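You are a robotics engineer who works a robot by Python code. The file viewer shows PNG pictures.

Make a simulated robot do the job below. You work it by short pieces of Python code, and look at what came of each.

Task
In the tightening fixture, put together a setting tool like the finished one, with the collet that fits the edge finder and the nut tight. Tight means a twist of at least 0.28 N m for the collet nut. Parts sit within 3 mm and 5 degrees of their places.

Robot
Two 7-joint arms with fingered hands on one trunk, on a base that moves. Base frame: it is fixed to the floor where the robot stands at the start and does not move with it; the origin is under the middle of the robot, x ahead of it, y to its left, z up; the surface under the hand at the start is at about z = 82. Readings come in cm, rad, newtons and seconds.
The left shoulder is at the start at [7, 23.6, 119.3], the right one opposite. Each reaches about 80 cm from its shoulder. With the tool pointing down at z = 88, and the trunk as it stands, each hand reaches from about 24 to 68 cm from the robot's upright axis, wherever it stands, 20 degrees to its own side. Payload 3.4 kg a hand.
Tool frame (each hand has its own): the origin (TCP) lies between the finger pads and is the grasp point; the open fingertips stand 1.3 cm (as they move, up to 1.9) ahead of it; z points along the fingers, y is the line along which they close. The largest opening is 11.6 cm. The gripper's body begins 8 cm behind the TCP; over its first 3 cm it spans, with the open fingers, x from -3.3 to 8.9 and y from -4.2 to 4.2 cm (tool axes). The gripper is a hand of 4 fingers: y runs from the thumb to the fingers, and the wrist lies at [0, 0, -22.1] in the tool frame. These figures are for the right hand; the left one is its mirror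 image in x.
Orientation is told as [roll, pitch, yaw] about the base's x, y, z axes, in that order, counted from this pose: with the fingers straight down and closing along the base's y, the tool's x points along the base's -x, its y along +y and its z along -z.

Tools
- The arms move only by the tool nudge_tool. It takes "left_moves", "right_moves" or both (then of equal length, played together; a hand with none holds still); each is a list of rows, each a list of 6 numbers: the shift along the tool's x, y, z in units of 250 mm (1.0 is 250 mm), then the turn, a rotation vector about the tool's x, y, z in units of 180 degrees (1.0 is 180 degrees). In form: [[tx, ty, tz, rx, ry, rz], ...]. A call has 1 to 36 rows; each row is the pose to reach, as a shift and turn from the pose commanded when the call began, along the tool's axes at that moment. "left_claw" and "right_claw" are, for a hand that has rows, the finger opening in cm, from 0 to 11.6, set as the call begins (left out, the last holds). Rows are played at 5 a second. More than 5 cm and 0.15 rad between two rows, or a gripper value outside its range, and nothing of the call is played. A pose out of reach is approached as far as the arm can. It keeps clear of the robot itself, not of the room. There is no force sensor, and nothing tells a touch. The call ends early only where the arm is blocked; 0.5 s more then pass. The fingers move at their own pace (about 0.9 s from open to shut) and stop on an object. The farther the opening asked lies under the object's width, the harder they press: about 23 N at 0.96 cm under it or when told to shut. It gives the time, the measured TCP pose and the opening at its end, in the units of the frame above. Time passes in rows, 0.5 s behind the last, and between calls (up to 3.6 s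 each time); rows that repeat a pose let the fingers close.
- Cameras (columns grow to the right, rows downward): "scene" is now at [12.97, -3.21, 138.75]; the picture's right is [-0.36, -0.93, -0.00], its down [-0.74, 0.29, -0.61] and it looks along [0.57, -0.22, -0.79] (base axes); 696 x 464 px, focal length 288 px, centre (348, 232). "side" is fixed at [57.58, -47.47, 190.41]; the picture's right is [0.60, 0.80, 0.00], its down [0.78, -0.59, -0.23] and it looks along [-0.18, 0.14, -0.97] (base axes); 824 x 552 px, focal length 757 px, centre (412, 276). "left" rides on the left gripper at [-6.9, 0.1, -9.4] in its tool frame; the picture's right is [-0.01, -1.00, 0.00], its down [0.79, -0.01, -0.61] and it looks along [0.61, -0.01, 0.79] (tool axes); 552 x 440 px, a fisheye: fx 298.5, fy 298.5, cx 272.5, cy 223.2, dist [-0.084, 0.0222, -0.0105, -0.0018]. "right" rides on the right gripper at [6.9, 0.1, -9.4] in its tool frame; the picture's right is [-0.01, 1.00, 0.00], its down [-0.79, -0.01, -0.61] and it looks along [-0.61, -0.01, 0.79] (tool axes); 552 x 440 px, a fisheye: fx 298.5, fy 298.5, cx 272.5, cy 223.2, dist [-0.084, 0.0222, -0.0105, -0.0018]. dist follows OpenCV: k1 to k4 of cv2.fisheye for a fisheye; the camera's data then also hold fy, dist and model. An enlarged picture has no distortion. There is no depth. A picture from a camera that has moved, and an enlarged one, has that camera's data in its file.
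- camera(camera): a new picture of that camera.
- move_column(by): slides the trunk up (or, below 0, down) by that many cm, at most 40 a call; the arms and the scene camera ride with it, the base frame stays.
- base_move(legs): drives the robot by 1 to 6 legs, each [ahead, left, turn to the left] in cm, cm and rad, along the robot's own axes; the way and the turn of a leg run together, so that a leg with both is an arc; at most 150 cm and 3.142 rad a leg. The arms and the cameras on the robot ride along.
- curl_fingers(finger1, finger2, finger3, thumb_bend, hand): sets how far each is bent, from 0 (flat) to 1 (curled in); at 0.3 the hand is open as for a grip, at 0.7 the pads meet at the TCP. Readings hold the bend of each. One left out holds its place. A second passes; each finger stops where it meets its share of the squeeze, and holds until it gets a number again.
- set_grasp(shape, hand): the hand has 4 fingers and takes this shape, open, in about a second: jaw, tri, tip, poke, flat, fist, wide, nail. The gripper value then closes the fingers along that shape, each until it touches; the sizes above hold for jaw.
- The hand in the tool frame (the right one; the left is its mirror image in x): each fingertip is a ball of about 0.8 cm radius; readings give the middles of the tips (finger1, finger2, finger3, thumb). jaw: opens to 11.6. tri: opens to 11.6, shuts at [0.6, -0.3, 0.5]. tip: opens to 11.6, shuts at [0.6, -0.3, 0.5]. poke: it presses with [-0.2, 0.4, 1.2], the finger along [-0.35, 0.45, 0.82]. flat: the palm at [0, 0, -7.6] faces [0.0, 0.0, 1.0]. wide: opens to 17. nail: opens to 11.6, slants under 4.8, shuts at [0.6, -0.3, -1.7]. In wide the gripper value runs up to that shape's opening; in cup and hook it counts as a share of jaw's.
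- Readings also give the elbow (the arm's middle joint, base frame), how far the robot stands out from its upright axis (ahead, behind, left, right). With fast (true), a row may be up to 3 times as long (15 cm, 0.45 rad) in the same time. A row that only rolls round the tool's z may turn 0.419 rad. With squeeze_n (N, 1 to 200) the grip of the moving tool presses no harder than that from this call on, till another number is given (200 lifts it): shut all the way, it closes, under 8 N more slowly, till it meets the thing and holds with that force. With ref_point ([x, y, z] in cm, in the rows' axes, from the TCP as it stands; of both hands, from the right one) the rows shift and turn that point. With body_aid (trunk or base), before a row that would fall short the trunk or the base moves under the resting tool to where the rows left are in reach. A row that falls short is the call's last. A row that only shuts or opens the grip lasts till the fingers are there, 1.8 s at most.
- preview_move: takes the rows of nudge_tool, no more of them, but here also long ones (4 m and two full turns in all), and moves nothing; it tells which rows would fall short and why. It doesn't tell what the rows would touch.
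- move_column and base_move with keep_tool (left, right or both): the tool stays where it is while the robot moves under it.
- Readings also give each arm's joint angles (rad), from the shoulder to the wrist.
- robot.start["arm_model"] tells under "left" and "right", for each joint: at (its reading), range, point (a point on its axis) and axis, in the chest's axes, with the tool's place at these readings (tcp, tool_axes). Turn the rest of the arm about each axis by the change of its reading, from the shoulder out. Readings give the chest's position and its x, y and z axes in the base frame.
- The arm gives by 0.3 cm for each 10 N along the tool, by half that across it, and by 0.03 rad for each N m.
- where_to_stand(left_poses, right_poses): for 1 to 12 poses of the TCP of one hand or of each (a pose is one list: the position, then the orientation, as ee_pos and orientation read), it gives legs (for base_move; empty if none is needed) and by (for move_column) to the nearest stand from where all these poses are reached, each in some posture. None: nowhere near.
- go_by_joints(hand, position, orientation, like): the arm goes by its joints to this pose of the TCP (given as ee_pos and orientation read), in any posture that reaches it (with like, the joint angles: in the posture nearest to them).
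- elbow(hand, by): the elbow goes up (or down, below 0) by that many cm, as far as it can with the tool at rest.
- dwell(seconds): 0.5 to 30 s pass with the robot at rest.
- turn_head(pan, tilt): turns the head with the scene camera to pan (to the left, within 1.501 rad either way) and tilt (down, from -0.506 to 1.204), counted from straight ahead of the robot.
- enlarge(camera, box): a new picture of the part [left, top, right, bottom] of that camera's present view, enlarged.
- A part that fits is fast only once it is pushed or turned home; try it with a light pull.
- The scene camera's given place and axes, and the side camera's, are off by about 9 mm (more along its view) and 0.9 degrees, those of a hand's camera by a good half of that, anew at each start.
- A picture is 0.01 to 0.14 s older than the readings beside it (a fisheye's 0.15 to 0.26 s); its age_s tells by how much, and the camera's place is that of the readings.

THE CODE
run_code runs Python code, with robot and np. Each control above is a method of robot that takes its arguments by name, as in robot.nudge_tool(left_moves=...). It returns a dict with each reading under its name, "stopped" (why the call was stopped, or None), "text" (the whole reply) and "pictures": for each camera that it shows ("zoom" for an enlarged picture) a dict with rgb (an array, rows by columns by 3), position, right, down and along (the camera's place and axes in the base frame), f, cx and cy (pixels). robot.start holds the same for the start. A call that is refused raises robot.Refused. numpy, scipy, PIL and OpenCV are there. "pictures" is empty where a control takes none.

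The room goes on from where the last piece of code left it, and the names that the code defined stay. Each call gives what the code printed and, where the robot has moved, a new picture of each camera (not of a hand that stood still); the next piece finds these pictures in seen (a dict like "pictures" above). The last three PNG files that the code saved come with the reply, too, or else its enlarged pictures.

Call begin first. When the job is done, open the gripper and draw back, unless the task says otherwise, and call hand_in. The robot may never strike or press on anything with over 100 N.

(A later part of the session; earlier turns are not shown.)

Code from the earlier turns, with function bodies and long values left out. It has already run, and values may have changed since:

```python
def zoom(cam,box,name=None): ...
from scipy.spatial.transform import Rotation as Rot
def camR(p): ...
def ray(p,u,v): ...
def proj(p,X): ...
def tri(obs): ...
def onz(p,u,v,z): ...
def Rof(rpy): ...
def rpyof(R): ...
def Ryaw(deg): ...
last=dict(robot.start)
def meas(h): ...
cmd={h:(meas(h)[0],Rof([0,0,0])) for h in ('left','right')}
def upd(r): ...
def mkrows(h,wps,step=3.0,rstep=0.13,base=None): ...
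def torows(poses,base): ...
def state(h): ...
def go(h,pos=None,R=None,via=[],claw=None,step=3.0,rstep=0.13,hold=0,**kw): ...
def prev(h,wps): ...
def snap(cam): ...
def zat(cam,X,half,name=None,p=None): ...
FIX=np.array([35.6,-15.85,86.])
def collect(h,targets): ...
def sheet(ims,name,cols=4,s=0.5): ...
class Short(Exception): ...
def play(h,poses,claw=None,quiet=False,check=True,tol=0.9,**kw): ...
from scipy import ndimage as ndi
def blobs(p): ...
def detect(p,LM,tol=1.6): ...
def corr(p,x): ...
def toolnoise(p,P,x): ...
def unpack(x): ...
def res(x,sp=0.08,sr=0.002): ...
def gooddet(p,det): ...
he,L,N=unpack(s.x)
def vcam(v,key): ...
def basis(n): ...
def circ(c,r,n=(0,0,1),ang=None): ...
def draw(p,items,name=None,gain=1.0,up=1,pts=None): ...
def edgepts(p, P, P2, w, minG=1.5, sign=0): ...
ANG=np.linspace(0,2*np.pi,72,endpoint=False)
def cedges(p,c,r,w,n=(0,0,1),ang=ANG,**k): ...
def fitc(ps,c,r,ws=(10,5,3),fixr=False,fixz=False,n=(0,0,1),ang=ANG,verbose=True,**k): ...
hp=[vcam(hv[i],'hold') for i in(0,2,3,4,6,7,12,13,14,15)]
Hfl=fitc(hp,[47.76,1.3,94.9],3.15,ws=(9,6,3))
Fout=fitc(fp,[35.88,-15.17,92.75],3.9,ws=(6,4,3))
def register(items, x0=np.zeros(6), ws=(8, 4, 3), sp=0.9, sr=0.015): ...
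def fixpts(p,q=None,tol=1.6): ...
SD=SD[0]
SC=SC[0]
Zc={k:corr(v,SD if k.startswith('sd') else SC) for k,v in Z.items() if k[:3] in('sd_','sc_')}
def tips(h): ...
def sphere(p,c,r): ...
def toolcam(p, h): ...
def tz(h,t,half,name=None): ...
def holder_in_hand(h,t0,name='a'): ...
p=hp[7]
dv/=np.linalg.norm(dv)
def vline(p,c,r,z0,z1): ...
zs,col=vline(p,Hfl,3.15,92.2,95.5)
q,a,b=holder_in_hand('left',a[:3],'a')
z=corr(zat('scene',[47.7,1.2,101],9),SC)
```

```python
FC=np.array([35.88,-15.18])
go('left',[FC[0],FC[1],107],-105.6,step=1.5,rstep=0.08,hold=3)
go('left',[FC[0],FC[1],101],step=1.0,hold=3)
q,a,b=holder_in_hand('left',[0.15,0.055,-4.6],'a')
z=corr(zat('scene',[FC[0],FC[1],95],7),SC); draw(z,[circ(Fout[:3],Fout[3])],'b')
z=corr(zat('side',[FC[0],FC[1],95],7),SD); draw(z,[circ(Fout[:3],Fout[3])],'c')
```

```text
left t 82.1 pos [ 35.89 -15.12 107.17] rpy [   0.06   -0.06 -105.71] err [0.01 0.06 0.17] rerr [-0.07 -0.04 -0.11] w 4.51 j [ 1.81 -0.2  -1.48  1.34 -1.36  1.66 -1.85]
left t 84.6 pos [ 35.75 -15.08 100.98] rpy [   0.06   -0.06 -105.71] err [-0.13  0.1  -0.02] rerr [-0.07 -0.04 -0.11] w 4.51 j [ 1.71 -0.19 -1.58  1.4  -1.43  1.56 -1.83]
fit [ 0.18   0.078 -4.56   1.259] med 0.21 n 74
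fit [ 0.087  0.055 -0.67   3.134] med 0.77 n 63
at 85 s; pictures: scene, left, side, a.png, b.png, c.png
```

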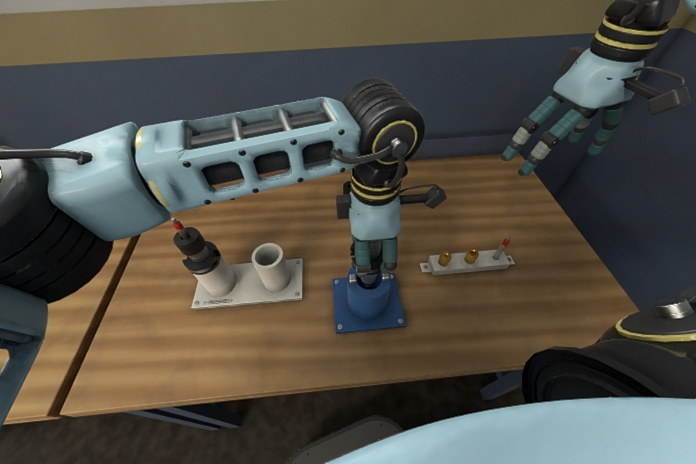

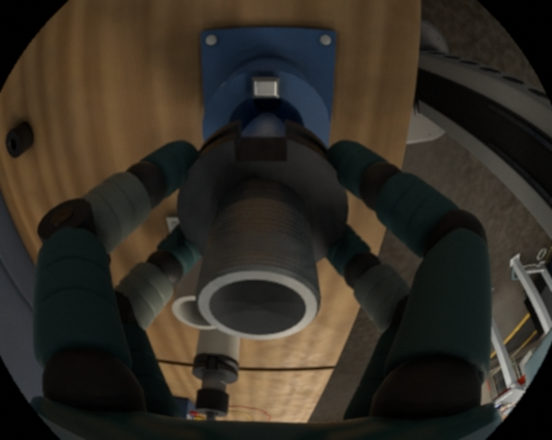

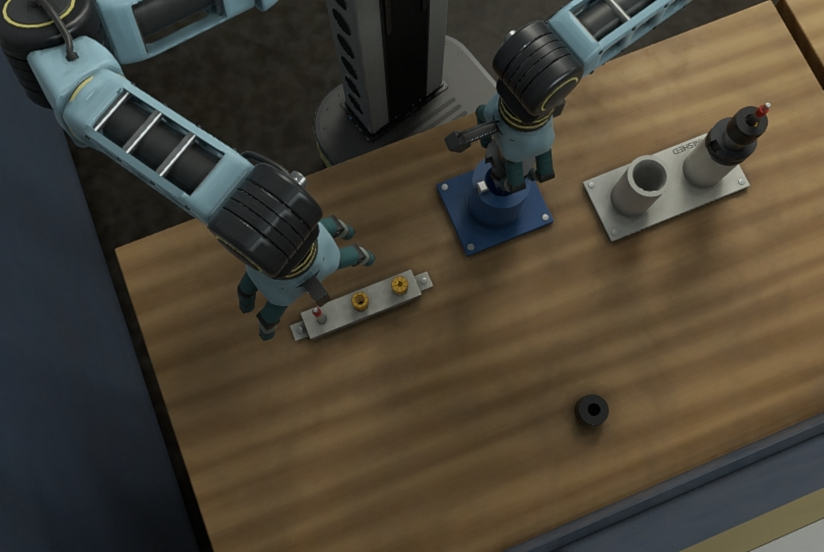

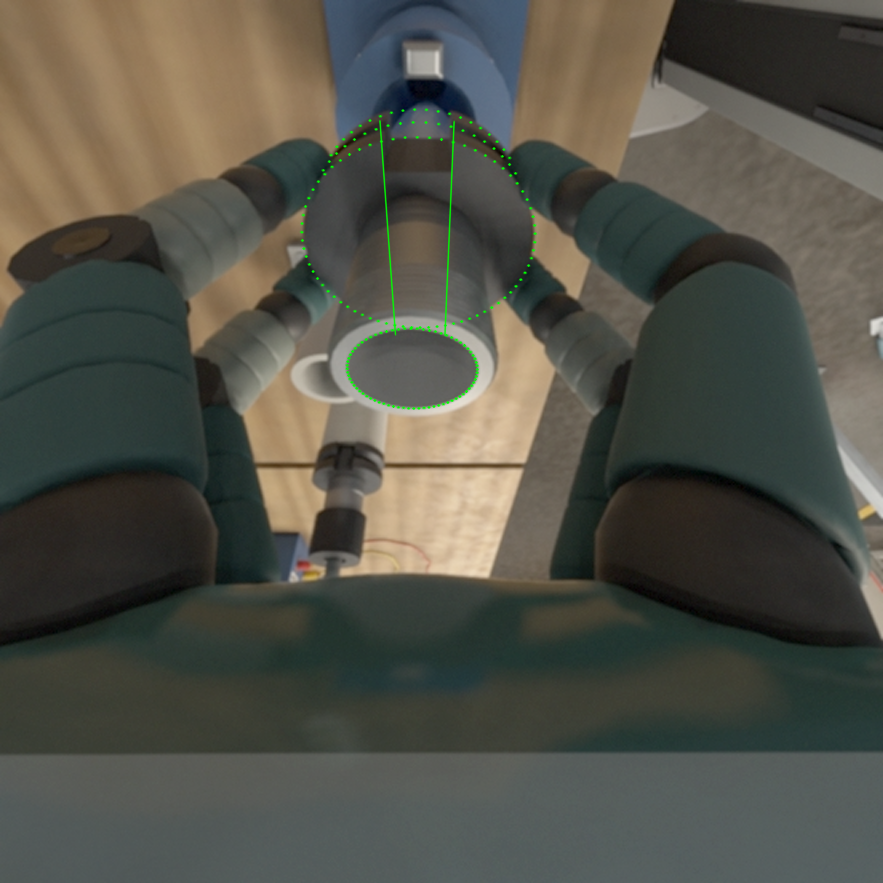

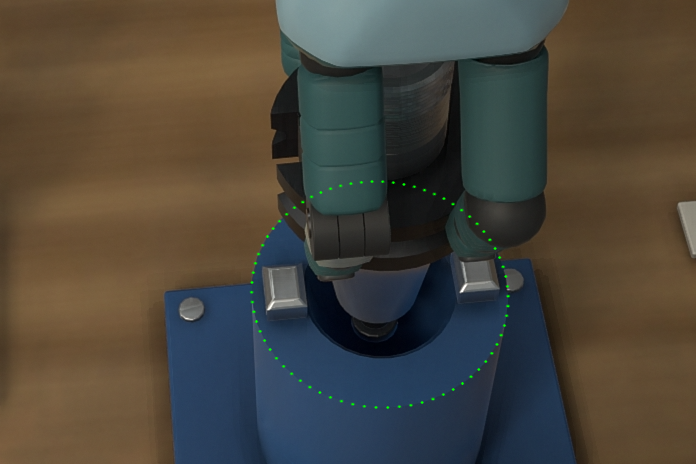

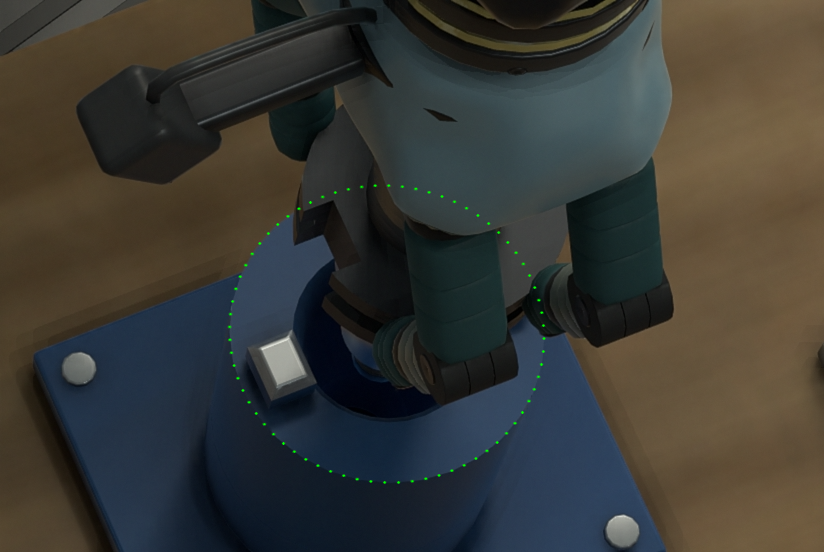

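```python
Rh=Ryaw(-105.6); off=Rh@np.array([0.06,0.04,0])
tgt=FC-off[:2]; print(tgt)
go('left',[tgt[0],tgt[1],95.6],step=0.8,hold=3)
q=tz('left',[-3,0,1.5],2.2); draw(q,[],'a',gain=1.6,up=1.5)
z=corr(zat('side',[FC[0],FC[1],94],5),SD); draw(z,[],'c',gain=1.5)
```

```text
[ 35.825 -15.227]
left t 87.3 pos [ 35.89 -15.19  95.73] rpy [   0.06   -0.06 -105.71] err [0.065 0.037 0.13 ] rerr [-0.07 -0.04 -0.11] w 4.5 j [ 1.63 -0.2  -1.67  1.4  -1.5   1.47 -1.82]
at 87 s; pictures: scene, left, side, a.png, c.png
```

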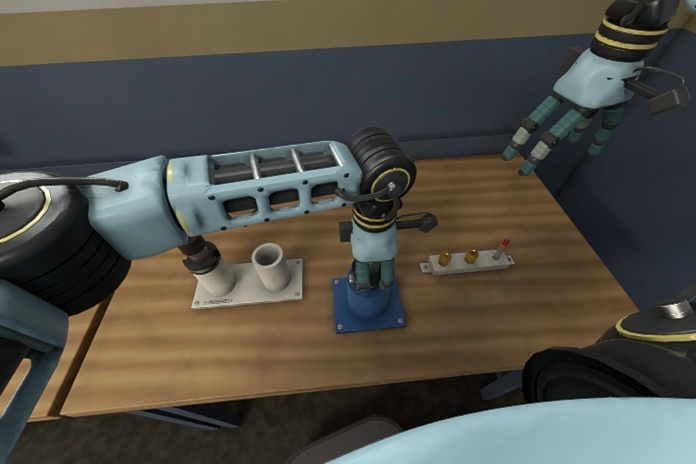

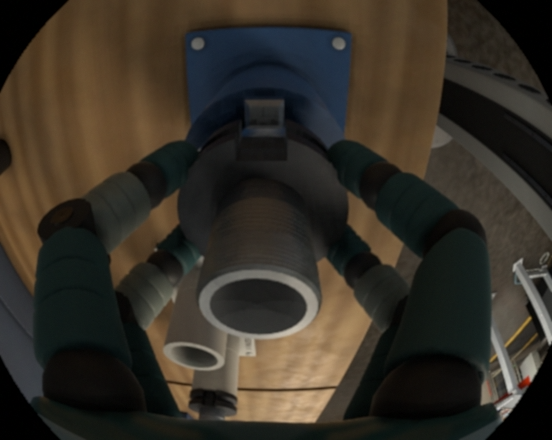

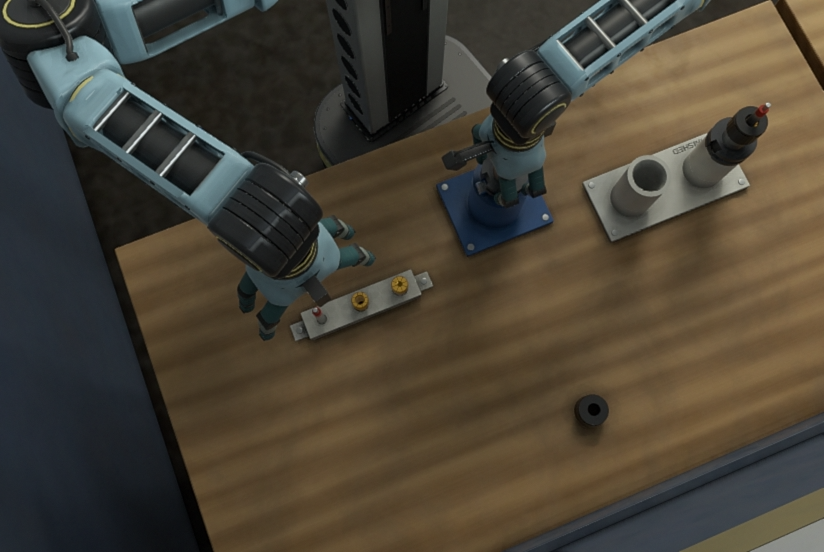

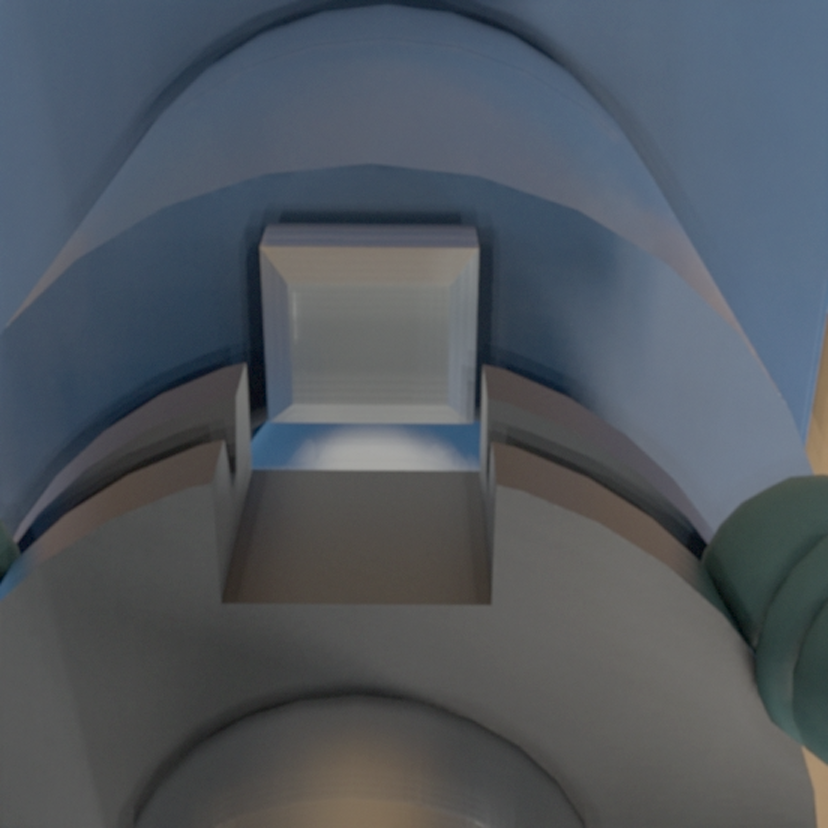

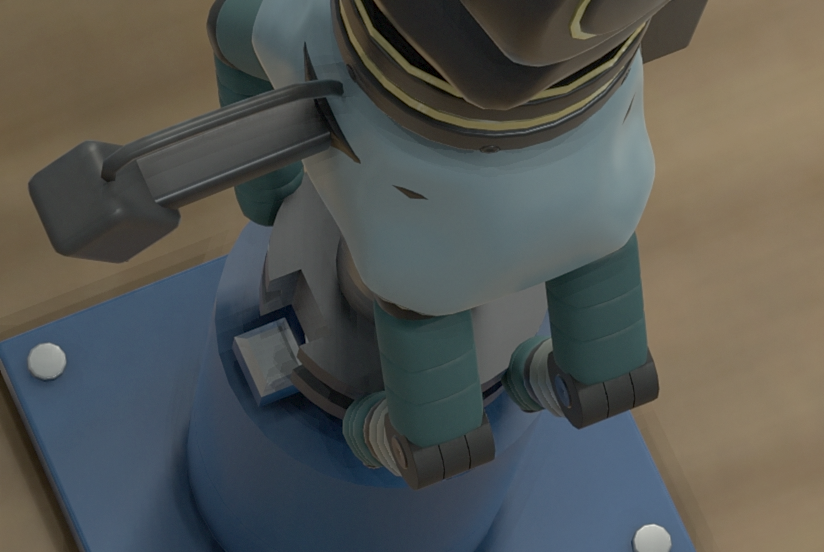

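```python
for z_ in (94.6,94.25,94.0):
    go('left',[tgt[0],tgt[1],z_],step=0.3,hold=3); print(tips('left')[:,2])
q=tz('left',[-3,0,1.5],2.2); draw(q,[],'a',gain=1.6,up=1.5)
z=corr(zat('side',[FC[0],FC[1],94],5),SD); draw(z,[],'c',gain=1.5)
```

```text
left t 89.4 pos [ 35.76 -15.11  94.7 ] rpy [   0.06   -0.06 -105.71] err [-0.065  0.117  0.1  ] rerr [-0.07 -0.04 -0.11] w 4.5 j [ 1.61 -0.2  -1.69  1.4  -1.51  1.45 -1.82]
[0.5  0.47 0.44 0.4 ]
left t 91.1 pos [ 35.68 -15.15  94.44] rpy [   0.17   -0.06 -105.71] err [-0.145  0.077  0.19 ] rerr [-0.1  -0.15 -0.11] w 4.51 j [ 1.61 -0.2  -1.69  1.4  -1.52  1.45 -1.82]
[0.5  0.47 0.44 0.4 ]
left t 92.6 pos [ 35.67 -15.15  94.4 ] rpy [   0.23    0.   -105.65] err [-0.155  0.077  0.4  ] rerr [-0.06 -0.22 -0.05] w 4.47 j [ 1.61 -0.2  -1.69  1.4  -1.52  1.45 -1.82]
[0.5  0.47 0.44 0.4 ]
at 93 s; pictures: scene, left, side, a.png, c.png
```

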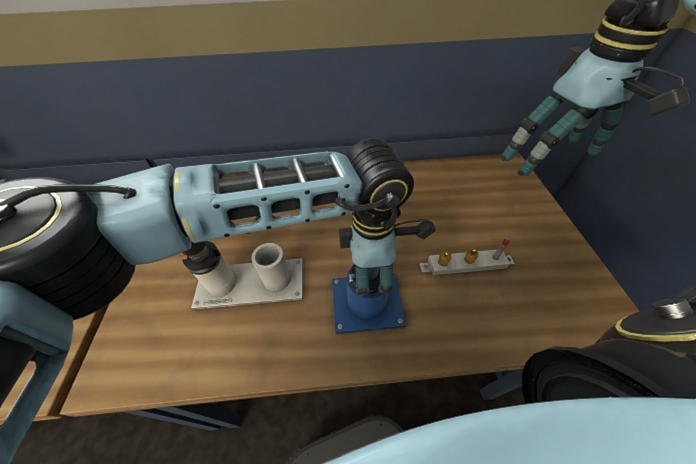

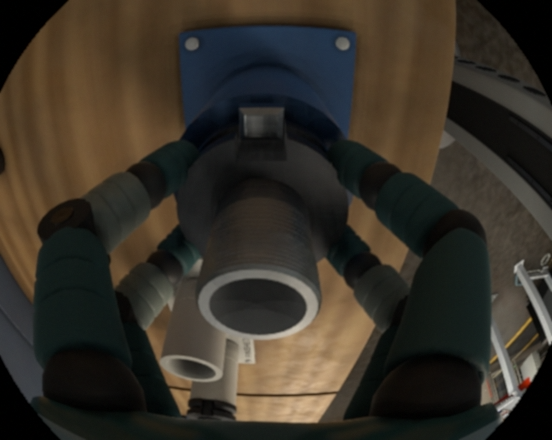

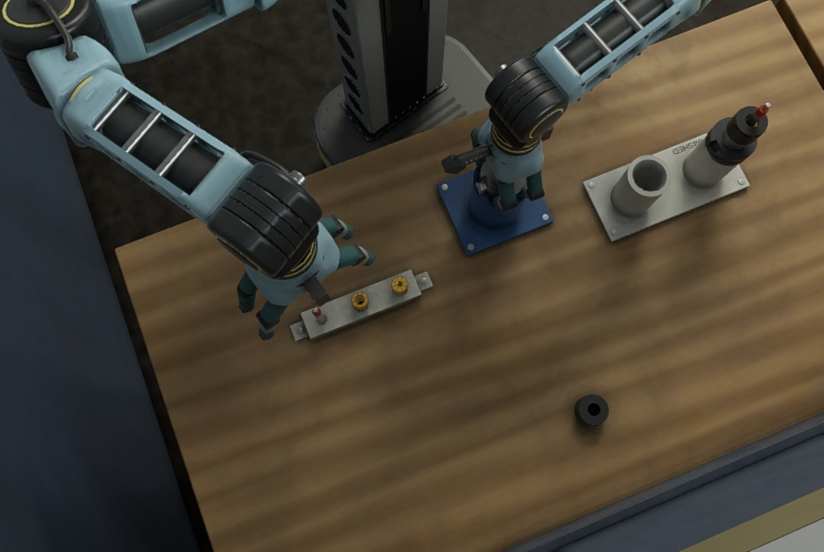

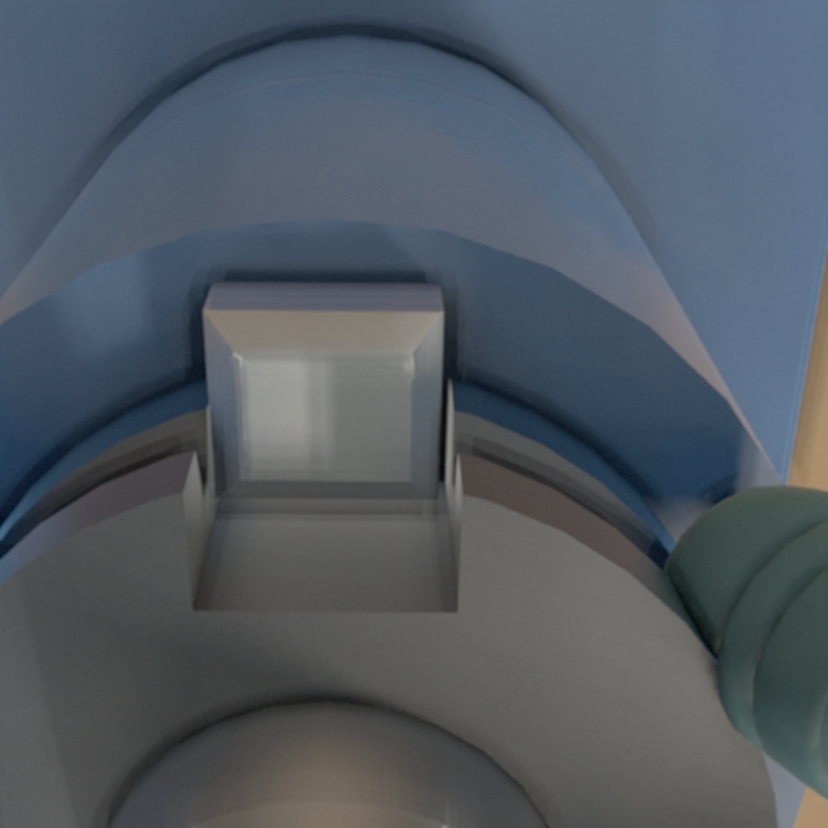

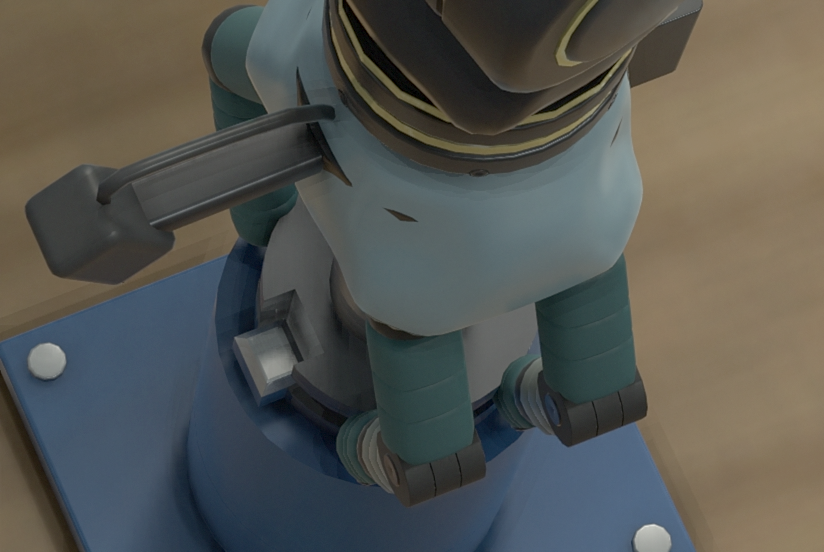

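```python
go('left',[tgt[0],tgt[1],94.25],hold=1,quiet=True)
go('left',claw=8.0,hold=5)
go('left',[tgt[0],tgt[1],104],step=1.5,hold=1)
go('left',[38,15,113],-40,step=3,hold=1)
def scenecam():
    # register the scene camera on the fixture as it now stands
    ps=snap('scene'); z=zat('scene',FIX,9,None,ps); return ps,z
zs=corr(zat('side',[FC[0],FC[1],96],5),SD); zc=corr(zat('scene',[FC[0],FC[1],96],6),SC)
H2=fitc([zs,zc],[FC[0],FC[1],99.0],1.259,ws=(14,7,3))
H2f=fitc([zs,zc],[FC[0],FC[1],95.0],3.134,ws=(10,5,3))
draw(zs,[circ(H2[:3],H2[3]),circ(H2f[:3],H2f[3])],'a',gain=1.4);draw(zc,[circ(H2[:3],H2[3]),circ(H2f[:3],H2f[3]),circ(Fout[:3],Fout[3])],'b',gain=1.4)
```

```text
left t 95.9 pos [ 35.73 -15.1   94.41] rpy [   0.11    0.   -105.65] err [-0.095  0.127  0.16 ] rerr [-0.03 -0.11 -0.05] w 8.06 j [ 1.61 -0.2  -1.69  1.39 -1.52  1.45 -1.83]
left t 97.9 pos [ 35.68 -15.05 104.12] rpy [   0.11    0.   -105.65] err [-0.145  0.177  0.12 ] rerr [-0.03 -0.11 -0.05] w 8.06 j [ 1.76 -0.19 -1.52  1.37 -1.4   1.61 -1.84]
left t 100.8 pos [ 37.75  15.03 113.12] rpy [  0.11   0.23 -39.94] err [-0.25  0.03  0.12] rerr [0.24 0.1  0.06] w 8.06 j [ 1.94  0.84 -1.45  2.02 -1.16  1.81 -1.01]
fit [ 35.908 -15.126  98.96    1.266] med 0.14 n 146
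fit [ 35.907 -15.13   94.966   3.143] med 0.17 n 108
at 101 s; pictures: scene, left, side, a.png, b.png
```

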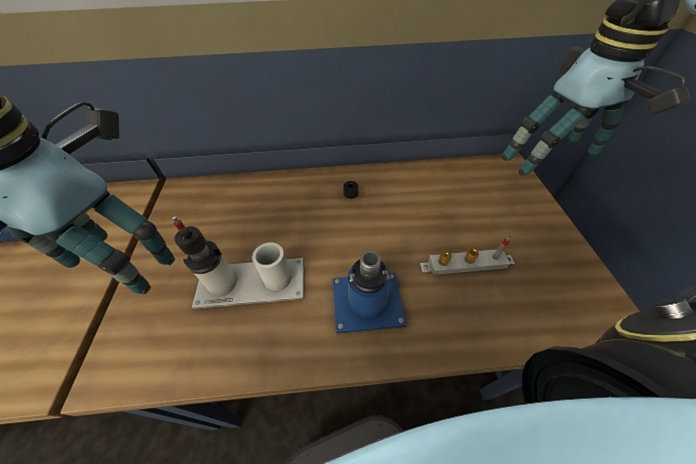

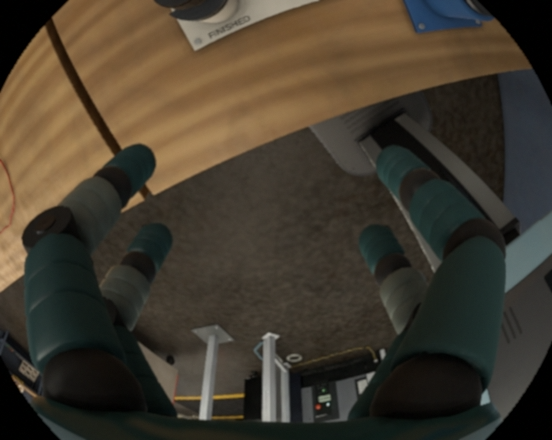

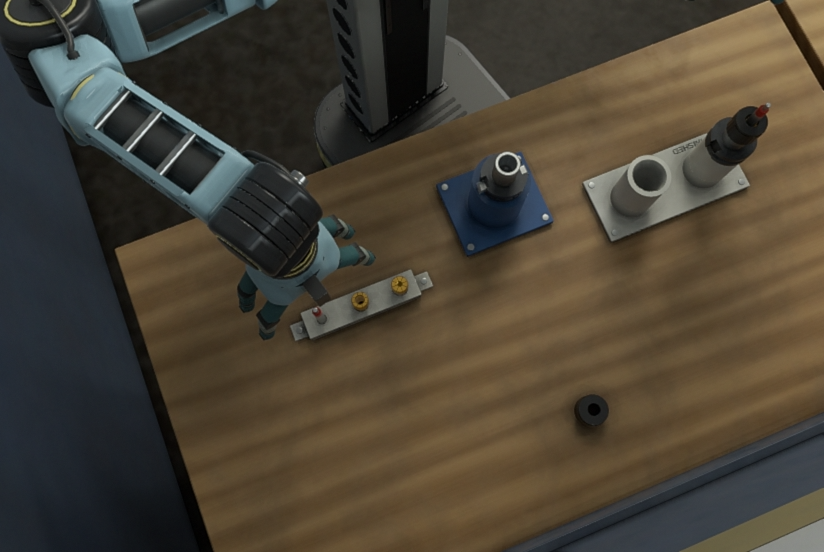

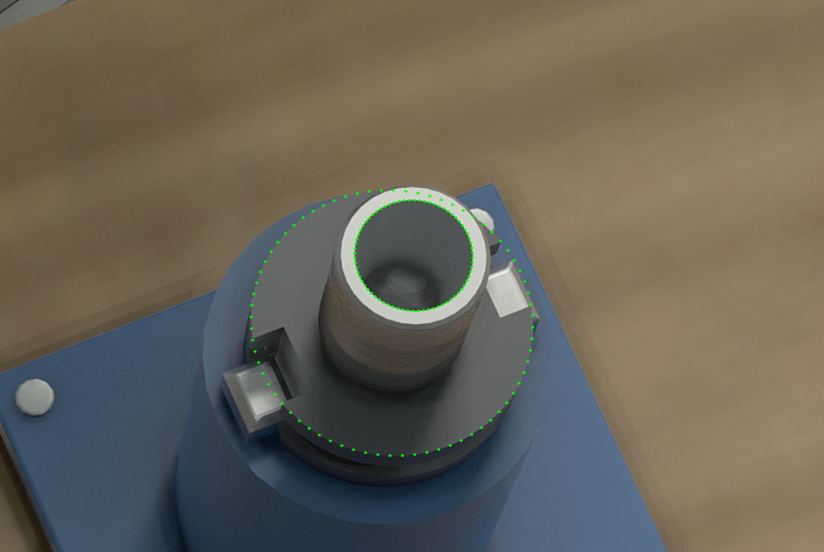

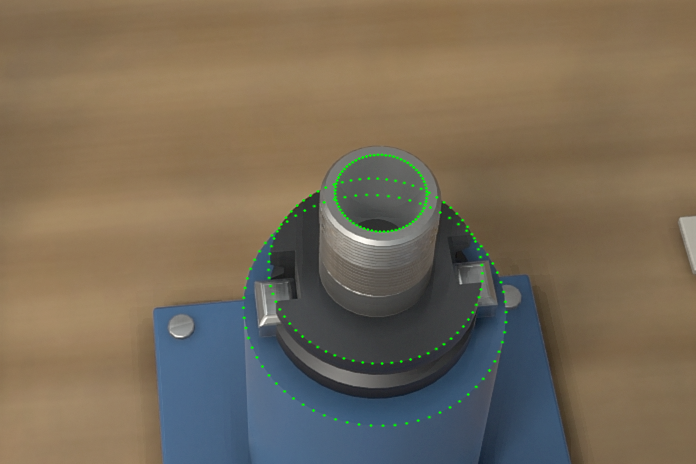

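```python
go('right',[34,-52,114],0)
CB=np.array([36.18,-40.144,87.3]);CS=np.array([37.785,-34.386,87.3]);EF=np.array([34.557,-45.93,91.73])
zs=corr(zat('side',CB,4),SD); zc=corr(zat('scene',CB,5),SC); 
zs=Zc['sd_rack']; zc=Zc['sc_rack']
cb=fitc([zs,zc],CB,0.53,ws=(5,3)); cs_=fitc([zs,zc],CS,0.3,ws=(5,3)); cbo=fitc([zs,zc],CB,0.95,ws=(5,3))
draw(zs,[circ(cb[:3],cb[3]),circ(cs_[:3],cs_[3]),circ(cbo[:3],cbo[3])],'a',gain=1.4,up=1.4)
draw(zc,[circ(cb[:3],cb[3]),circ(cs_[:3],cs_[3]),circ(cbo[:3],cbo[3])]+[circ([EF[0],EF[1],z],0.5,ang=ANG[::3]) for z in(86,89.5,90.7)],'b',gain=1.4,up=1.6)
z=corr(zat('right',[35.4,-43,87],5),he['right']); draw(z,[circ([EF[0],EF[1],z_],0.5,ang=ANG[::3]) for z_ in(86,89.5,90.7)],'c',gain=1.4,up=1.6)
```

```text
right t 102.6 pos [ 34.15 -51.85 113.72] rpy [ 0.46  0.   -0.29] err [ 0.15  0.15 -0.28] rerr [ 0.46 -0.   -0.29] w 11.6 j [ 0.55  1.97 -0.33  1.7  -1.18  1.76  1.57]
fit [ 36.173 -40.155  87.106   0.625] med 0.29 n 113
fit [ 37.753 -34.338  87.148   0.367] med 0.75 n 134
fit [ 36.174 -40.154  87.218   1.084] med 0.48 n 123
at 103 s; pictures: scene, right, side, a.png, b.png, c.png
```

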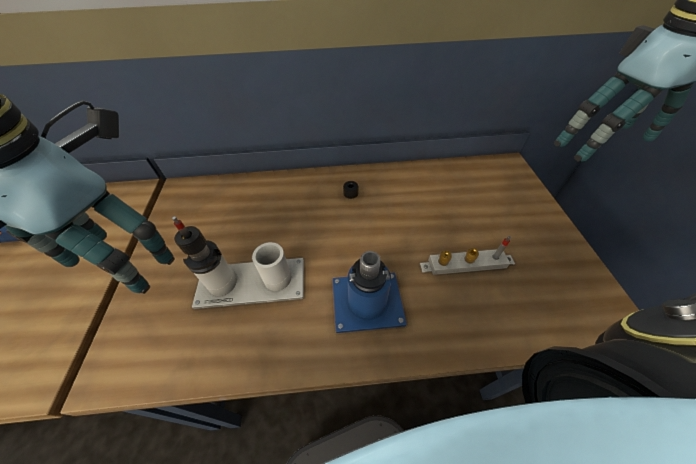

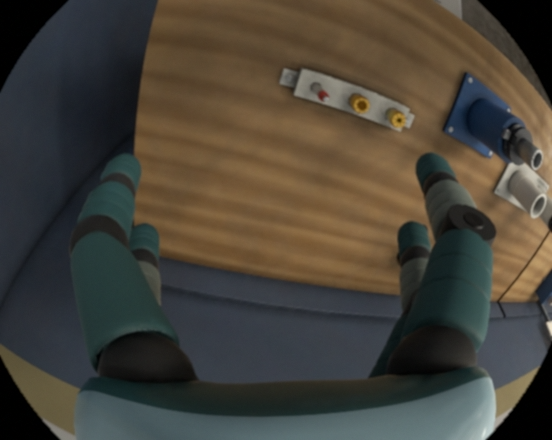

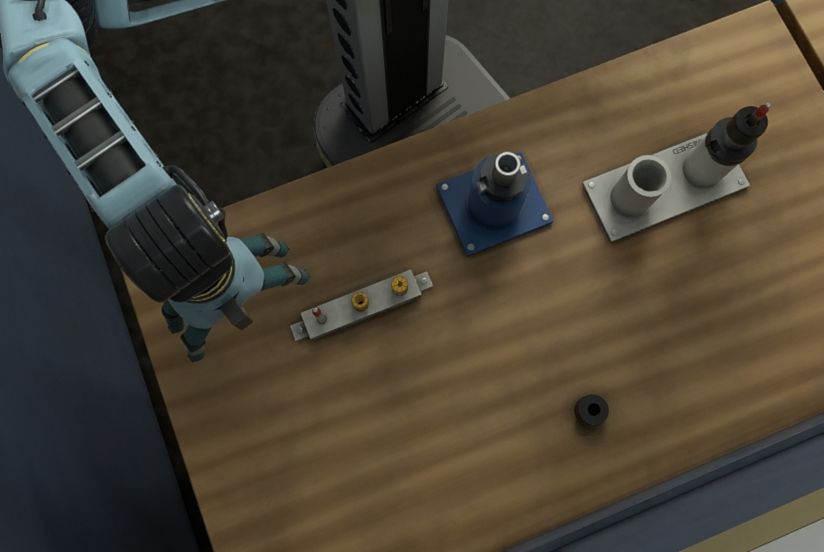

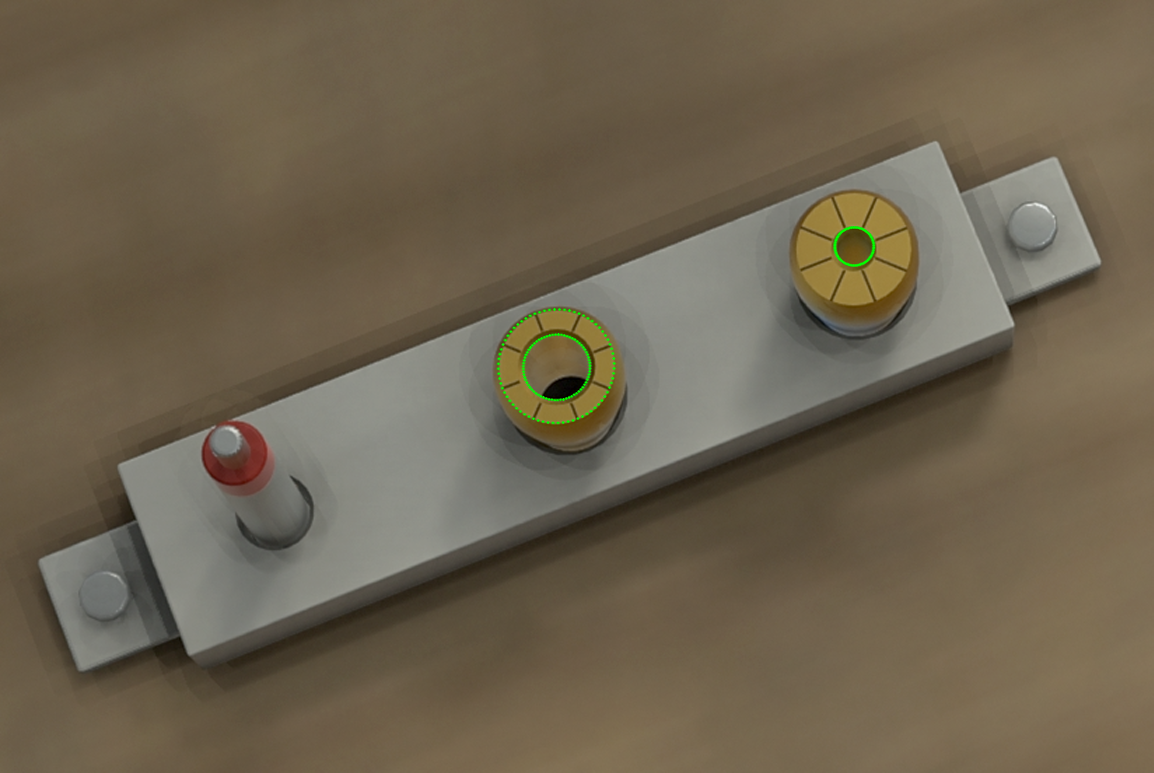

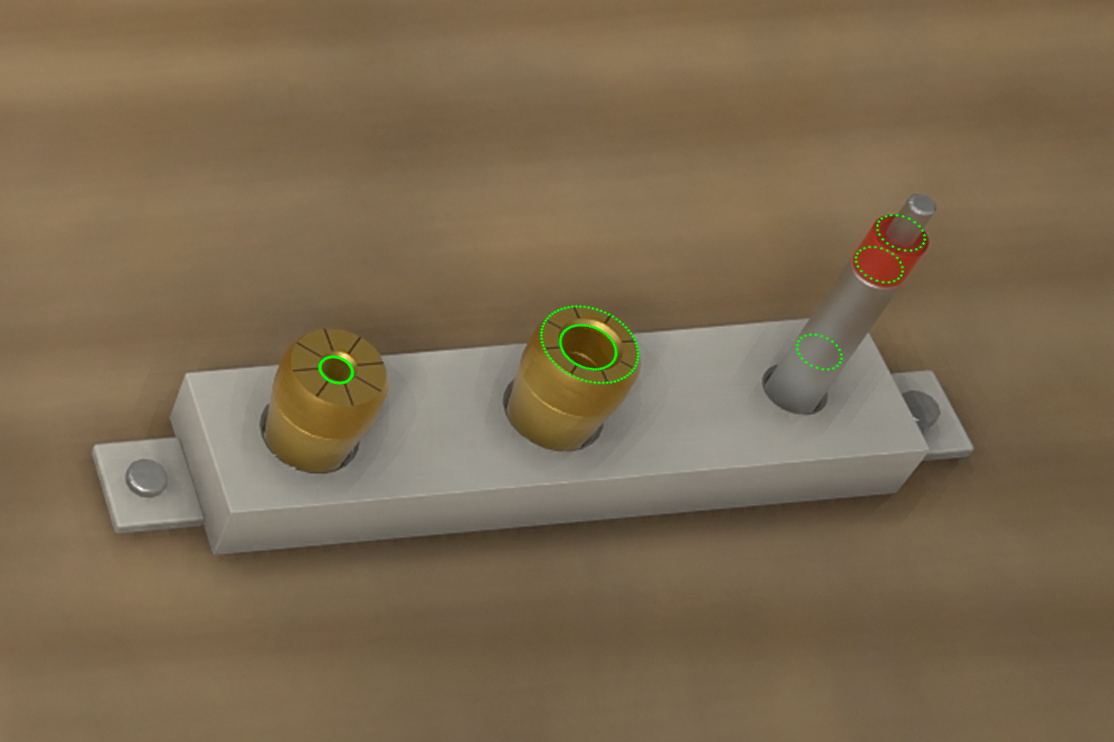

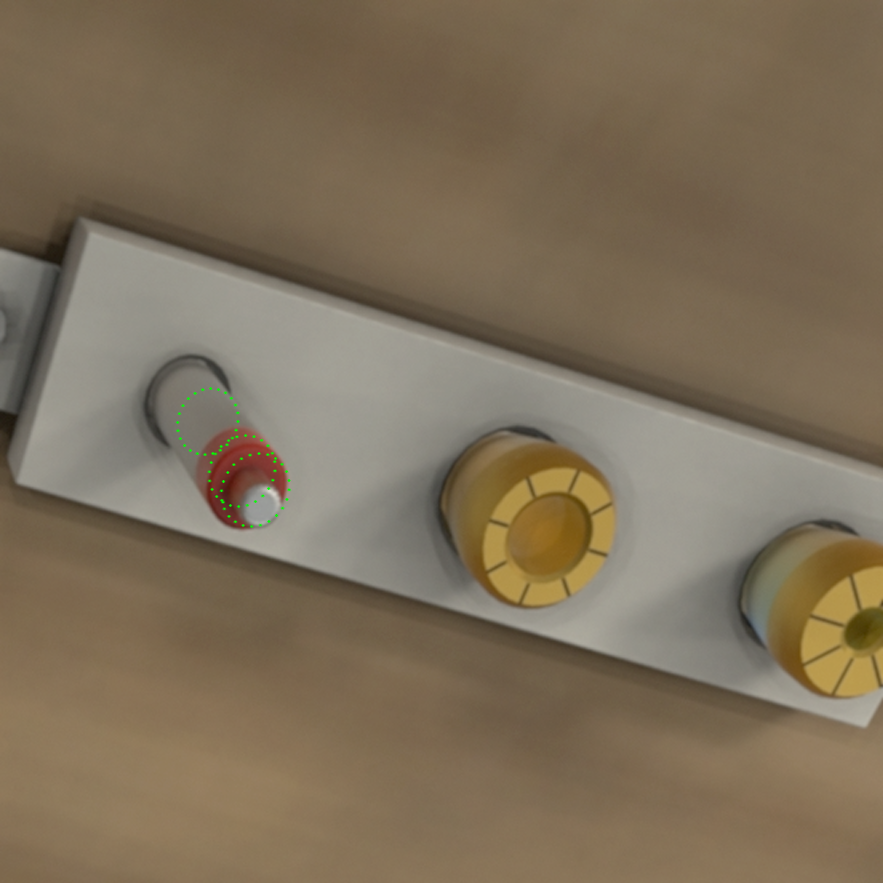

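```python
go('right',[36,-42,104],0)
ims=[]
for sh in('tri','tip'):
    upd(robot.set_grasp(shape=sh,hand='right'))
    print(sh,last['right_width'],tips('right').tolist())
    for w in (5,3.5,2.4,1.2,0):
        go('right',claw=w,hold=3,quiet=True); print(w,last['right_width'],tips('right').tolist())
        if w in(3.5,1.2): ims.append(snap('right')['rgb'])
    go('right',claw=6,hold=3,quiet=True)
sheet(ims,'a',cols=2,s=1)
```

```text
right t 104.2 pos [ 36.01 -41.67 103.95] rpy [ 0.29 -0.06 -0.34] err [ 0.01  0.33 -0.05] rerr [ 0.29 -0.06 -0.34] w 11.6 j [ 0.45  1.86 -0.37  2.06 -1.29  1.52  1.94]
tri 11.6 [[1.87, 6.6, 0.46], [-1.89, 6.56, 0.5], [-1.91, -6.59, 0.49], [1.96, -6.63, 0.51]]
5 4.96 [[1.88, 3.33, 0.47], [-1.82, 3.26, 0.48], [-1.88, -3.27, 0.49], [1.86, -3.26, 0.4]]
3.5 3.48 [[1.89, 2.52, 0.46], [-1.84, 2.5, 0.5], [-1.95, -2.59, 0.49], [1.9, -2.66, 0.49]]
2.4 2.37 [[1.91, 1.98, 0.56], [-1.93, 2.01, 0.55], [-1.93, -1.96, 0.55], [1.89, -1.95, 0.54]]
1.2 1.13 [[1.87, 1.25, 0.44], [-1.93, 1.22, 0.48], [-1.88, -1.26, 0.43], [1.93, -1.39, 0.48]]
0 0.01 [[1.9, 0.55, 0.47], [-1.97, 0.48, 0.44], [-1.94, -0.39, 0.39], [1.88, -0.22, 0.49]]
tip 11.59 [[1.92, 6.6, 0.55], [-1.89, 6.65, 0.61], [-1.93, -6.59, 0.55], [1.9, -6.57, 0.39]]
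5 4.93 [[1.87, 3.35, 0.51], [-1.88, 3.34, 0.45], [-1.87, -3.28, 0.5], [1.92, -3.38, 0.53]]
3.5 3.58 [[1.94, 2.59, 0.53], [-1.83, 2.5, 0.37], [-1.87, -2.53, 0.42], [1.9, -2.66, 0.55]]
2.4 2.31 [[1.85, 1.94, 0.48], [-1.93, 2.01, 0.51], [-1.96, -1.99, 0.49], [1.86, -1.91, 0.53]]
1.2 1.15 [[1.88, 1.43, 0.35], [-1.9, 1.38, 0.54], [-1.84, -1.41, 0.47], [1.91, -1.41, 0.48]]
0 0.0 [[1.93, 0.65, 0.45], [-1.87, 0.41, 0.49], [-1.93, -0.47, 0.53], [1.89, -0.32, 0.34]]
at 125 s; pictures: scene, right, side, a.png
```

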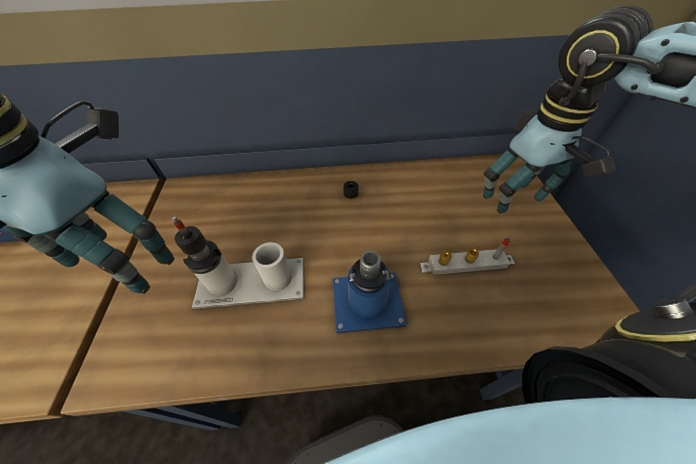

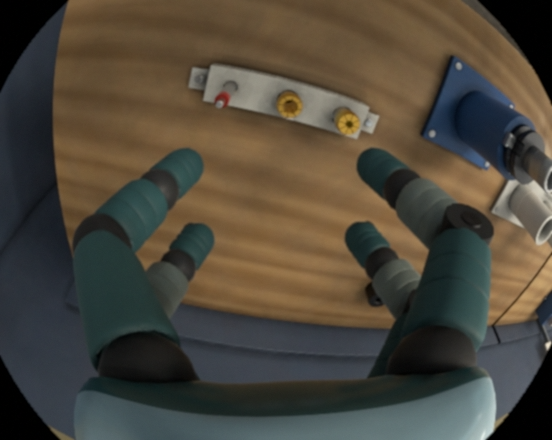

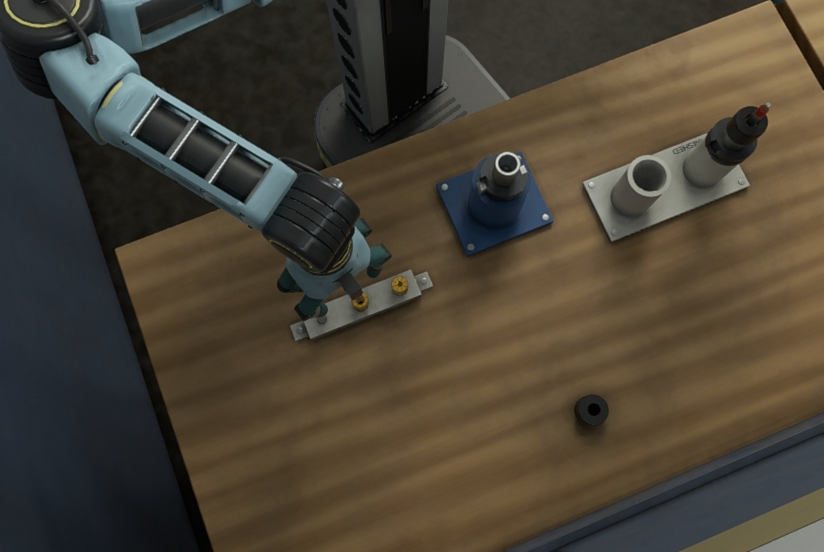

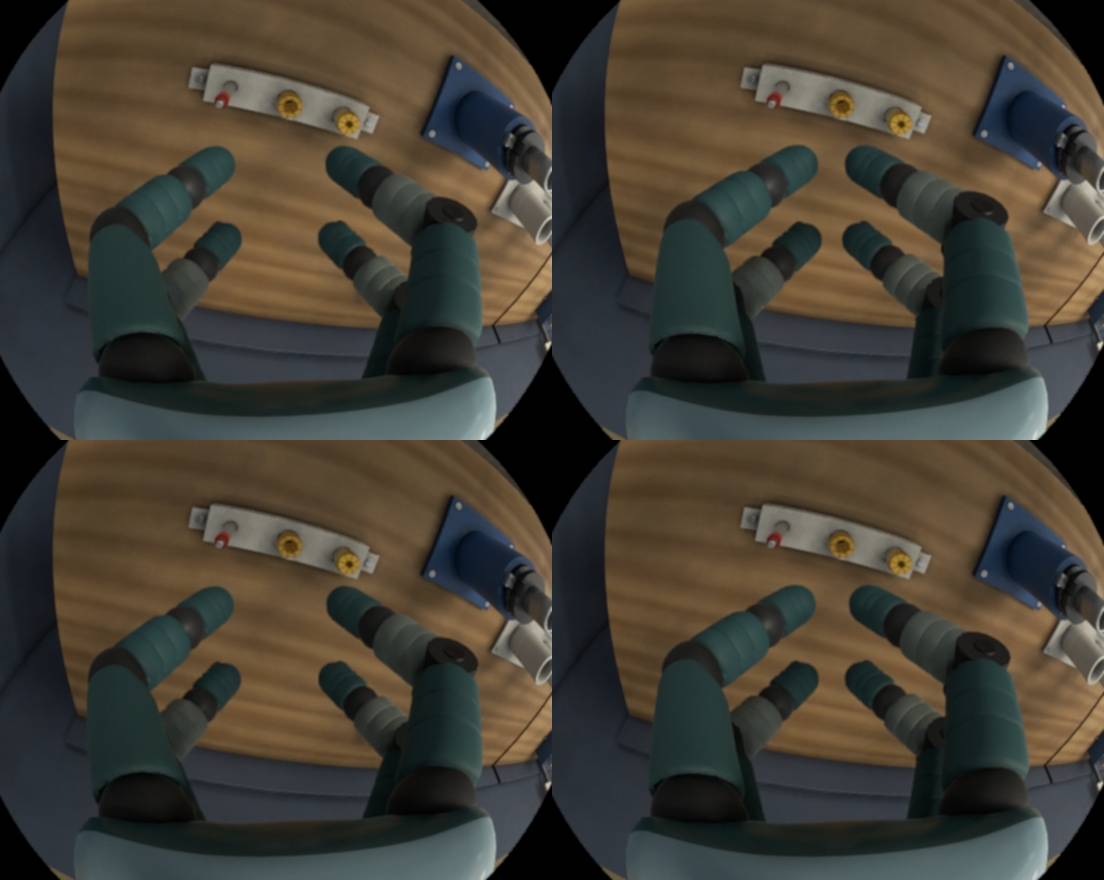

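```python
upd(robot.set_grasp(shape='jaw',hand='right'))
hist={'left':[],'right':[]}
def log(h): hist[h].append((cmd[h],meas(h)))
def sync(h):
    Hs=hist[h]; D=Rot.from_matrix([m[1]@c[1].T for c,m in Hs]).mean().as_matrix()
    t=np.mean([m[0]-D@c[0] for c,m in Hs],0); old=cmd[h]
    cmd[h]=(D@old[0]+t,D@old[1]); print('sync',cmd[h][0]-old[0],np.degrees(Rot.from_matrix(D).as_rotvec()).round(2),'sd',np.std([m[0]-D@c[0]-t for c,m in Hs],0)); hist[h]=[]
log('right')
def tcp_for(X,yaw,t):
    R=Ryaw(yaw) if np.isscalar(yaw) else yaw
    return np.array(X,float)-R@np.array(t,float)
go('right',[37,-40,102],40,claw=4.2,hold=1); log('right')
go('right',[37,-39,101],74.4,hold=1); log('right')
go('right',tcp_for([36.175,-40.153,98],74.4,[1.9,0,0.5]),hold=1); log('right')
go('right',tcp_for([36.175,-40.153,95],74.4,[1.9,0,0.5]),hold=1); log('right')
sync('right')
go('right',tcp_for([36.175,-40.153,90.5],74.4,[1.9,0,0.5]),74.4,step=1.5,hold=3); log('right')
q=tz('right',[1.9,0,3.8],2.5)
c=fitc([q],[1.9,0,3.75],1.084,ws=(14,7,3),fixr=True)
draw(q,[circ(c[:3],c[3]),circ(c[:3],0.72)],'a',gain=1.3,up=1.5)
```

```text
right t 128.3 pos [ 37.06 -39.84 101.86] rpy [ 0.4  -0.17 39.71] err [ 0.06  0.16 -0.14] rerr [ 0.42  0.13 -0.29] w 4.15 j [ 0.39  1.71 -0.3   2.08 -1.41  1.59  1.34]
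right t 130.0 pos [ 37.03 -38.65 100.78] rpy [-0.17 -0.29 74.31] err [ 0.03  0.35 -0.22] rerr [ 0.23 -0.24 -0.09] w 4.21 j [ 0.38  1.67 -0.3   2.11 -1.45  1.58  0.78]
right t 130.9 pos [ 36.75 -37.89  98.23] rpy [-0.06 -0.29 74.31] err [ 0.064  0.433 -0.27 ] rerr [ 0.26 -0.13 -0.09] w 4.21 j [ 0.35  1.66 -0.35  2.14 -1.5   1.52  0.81]
right t 131.7 pos [ 36.56 -37.83  95.38] rpy [-0.06 -0.29 74.2 ] err [-0.126  0.493 -0.12 ] rerr [ 0.26 -0.13 -0.2 ] w 4.21 j [ 0.3   1.66 -0.4   2.14 -1.55  1.44  0.82]
sync [ 0.018  0.382 -0.153] [ 0.33 -0.05 -0.19] sd [0.073 0.101 0.083]
right t 133.0 pos [ 36.62 -38.4   91.12] rpy [ 0.    0.06 74.26] err [-0.066 -0.077  0.12 ] rerr [-0.06  0.02 -0.14] w 4.21 j [ 0.24  1.6  -0.46  2.11 -1.66  1.37  0.81]
fit [1.868 0.047 4.081 1.084] med 0.14 n 66
at 133 s; pictures: scene, right, side, a.png
```

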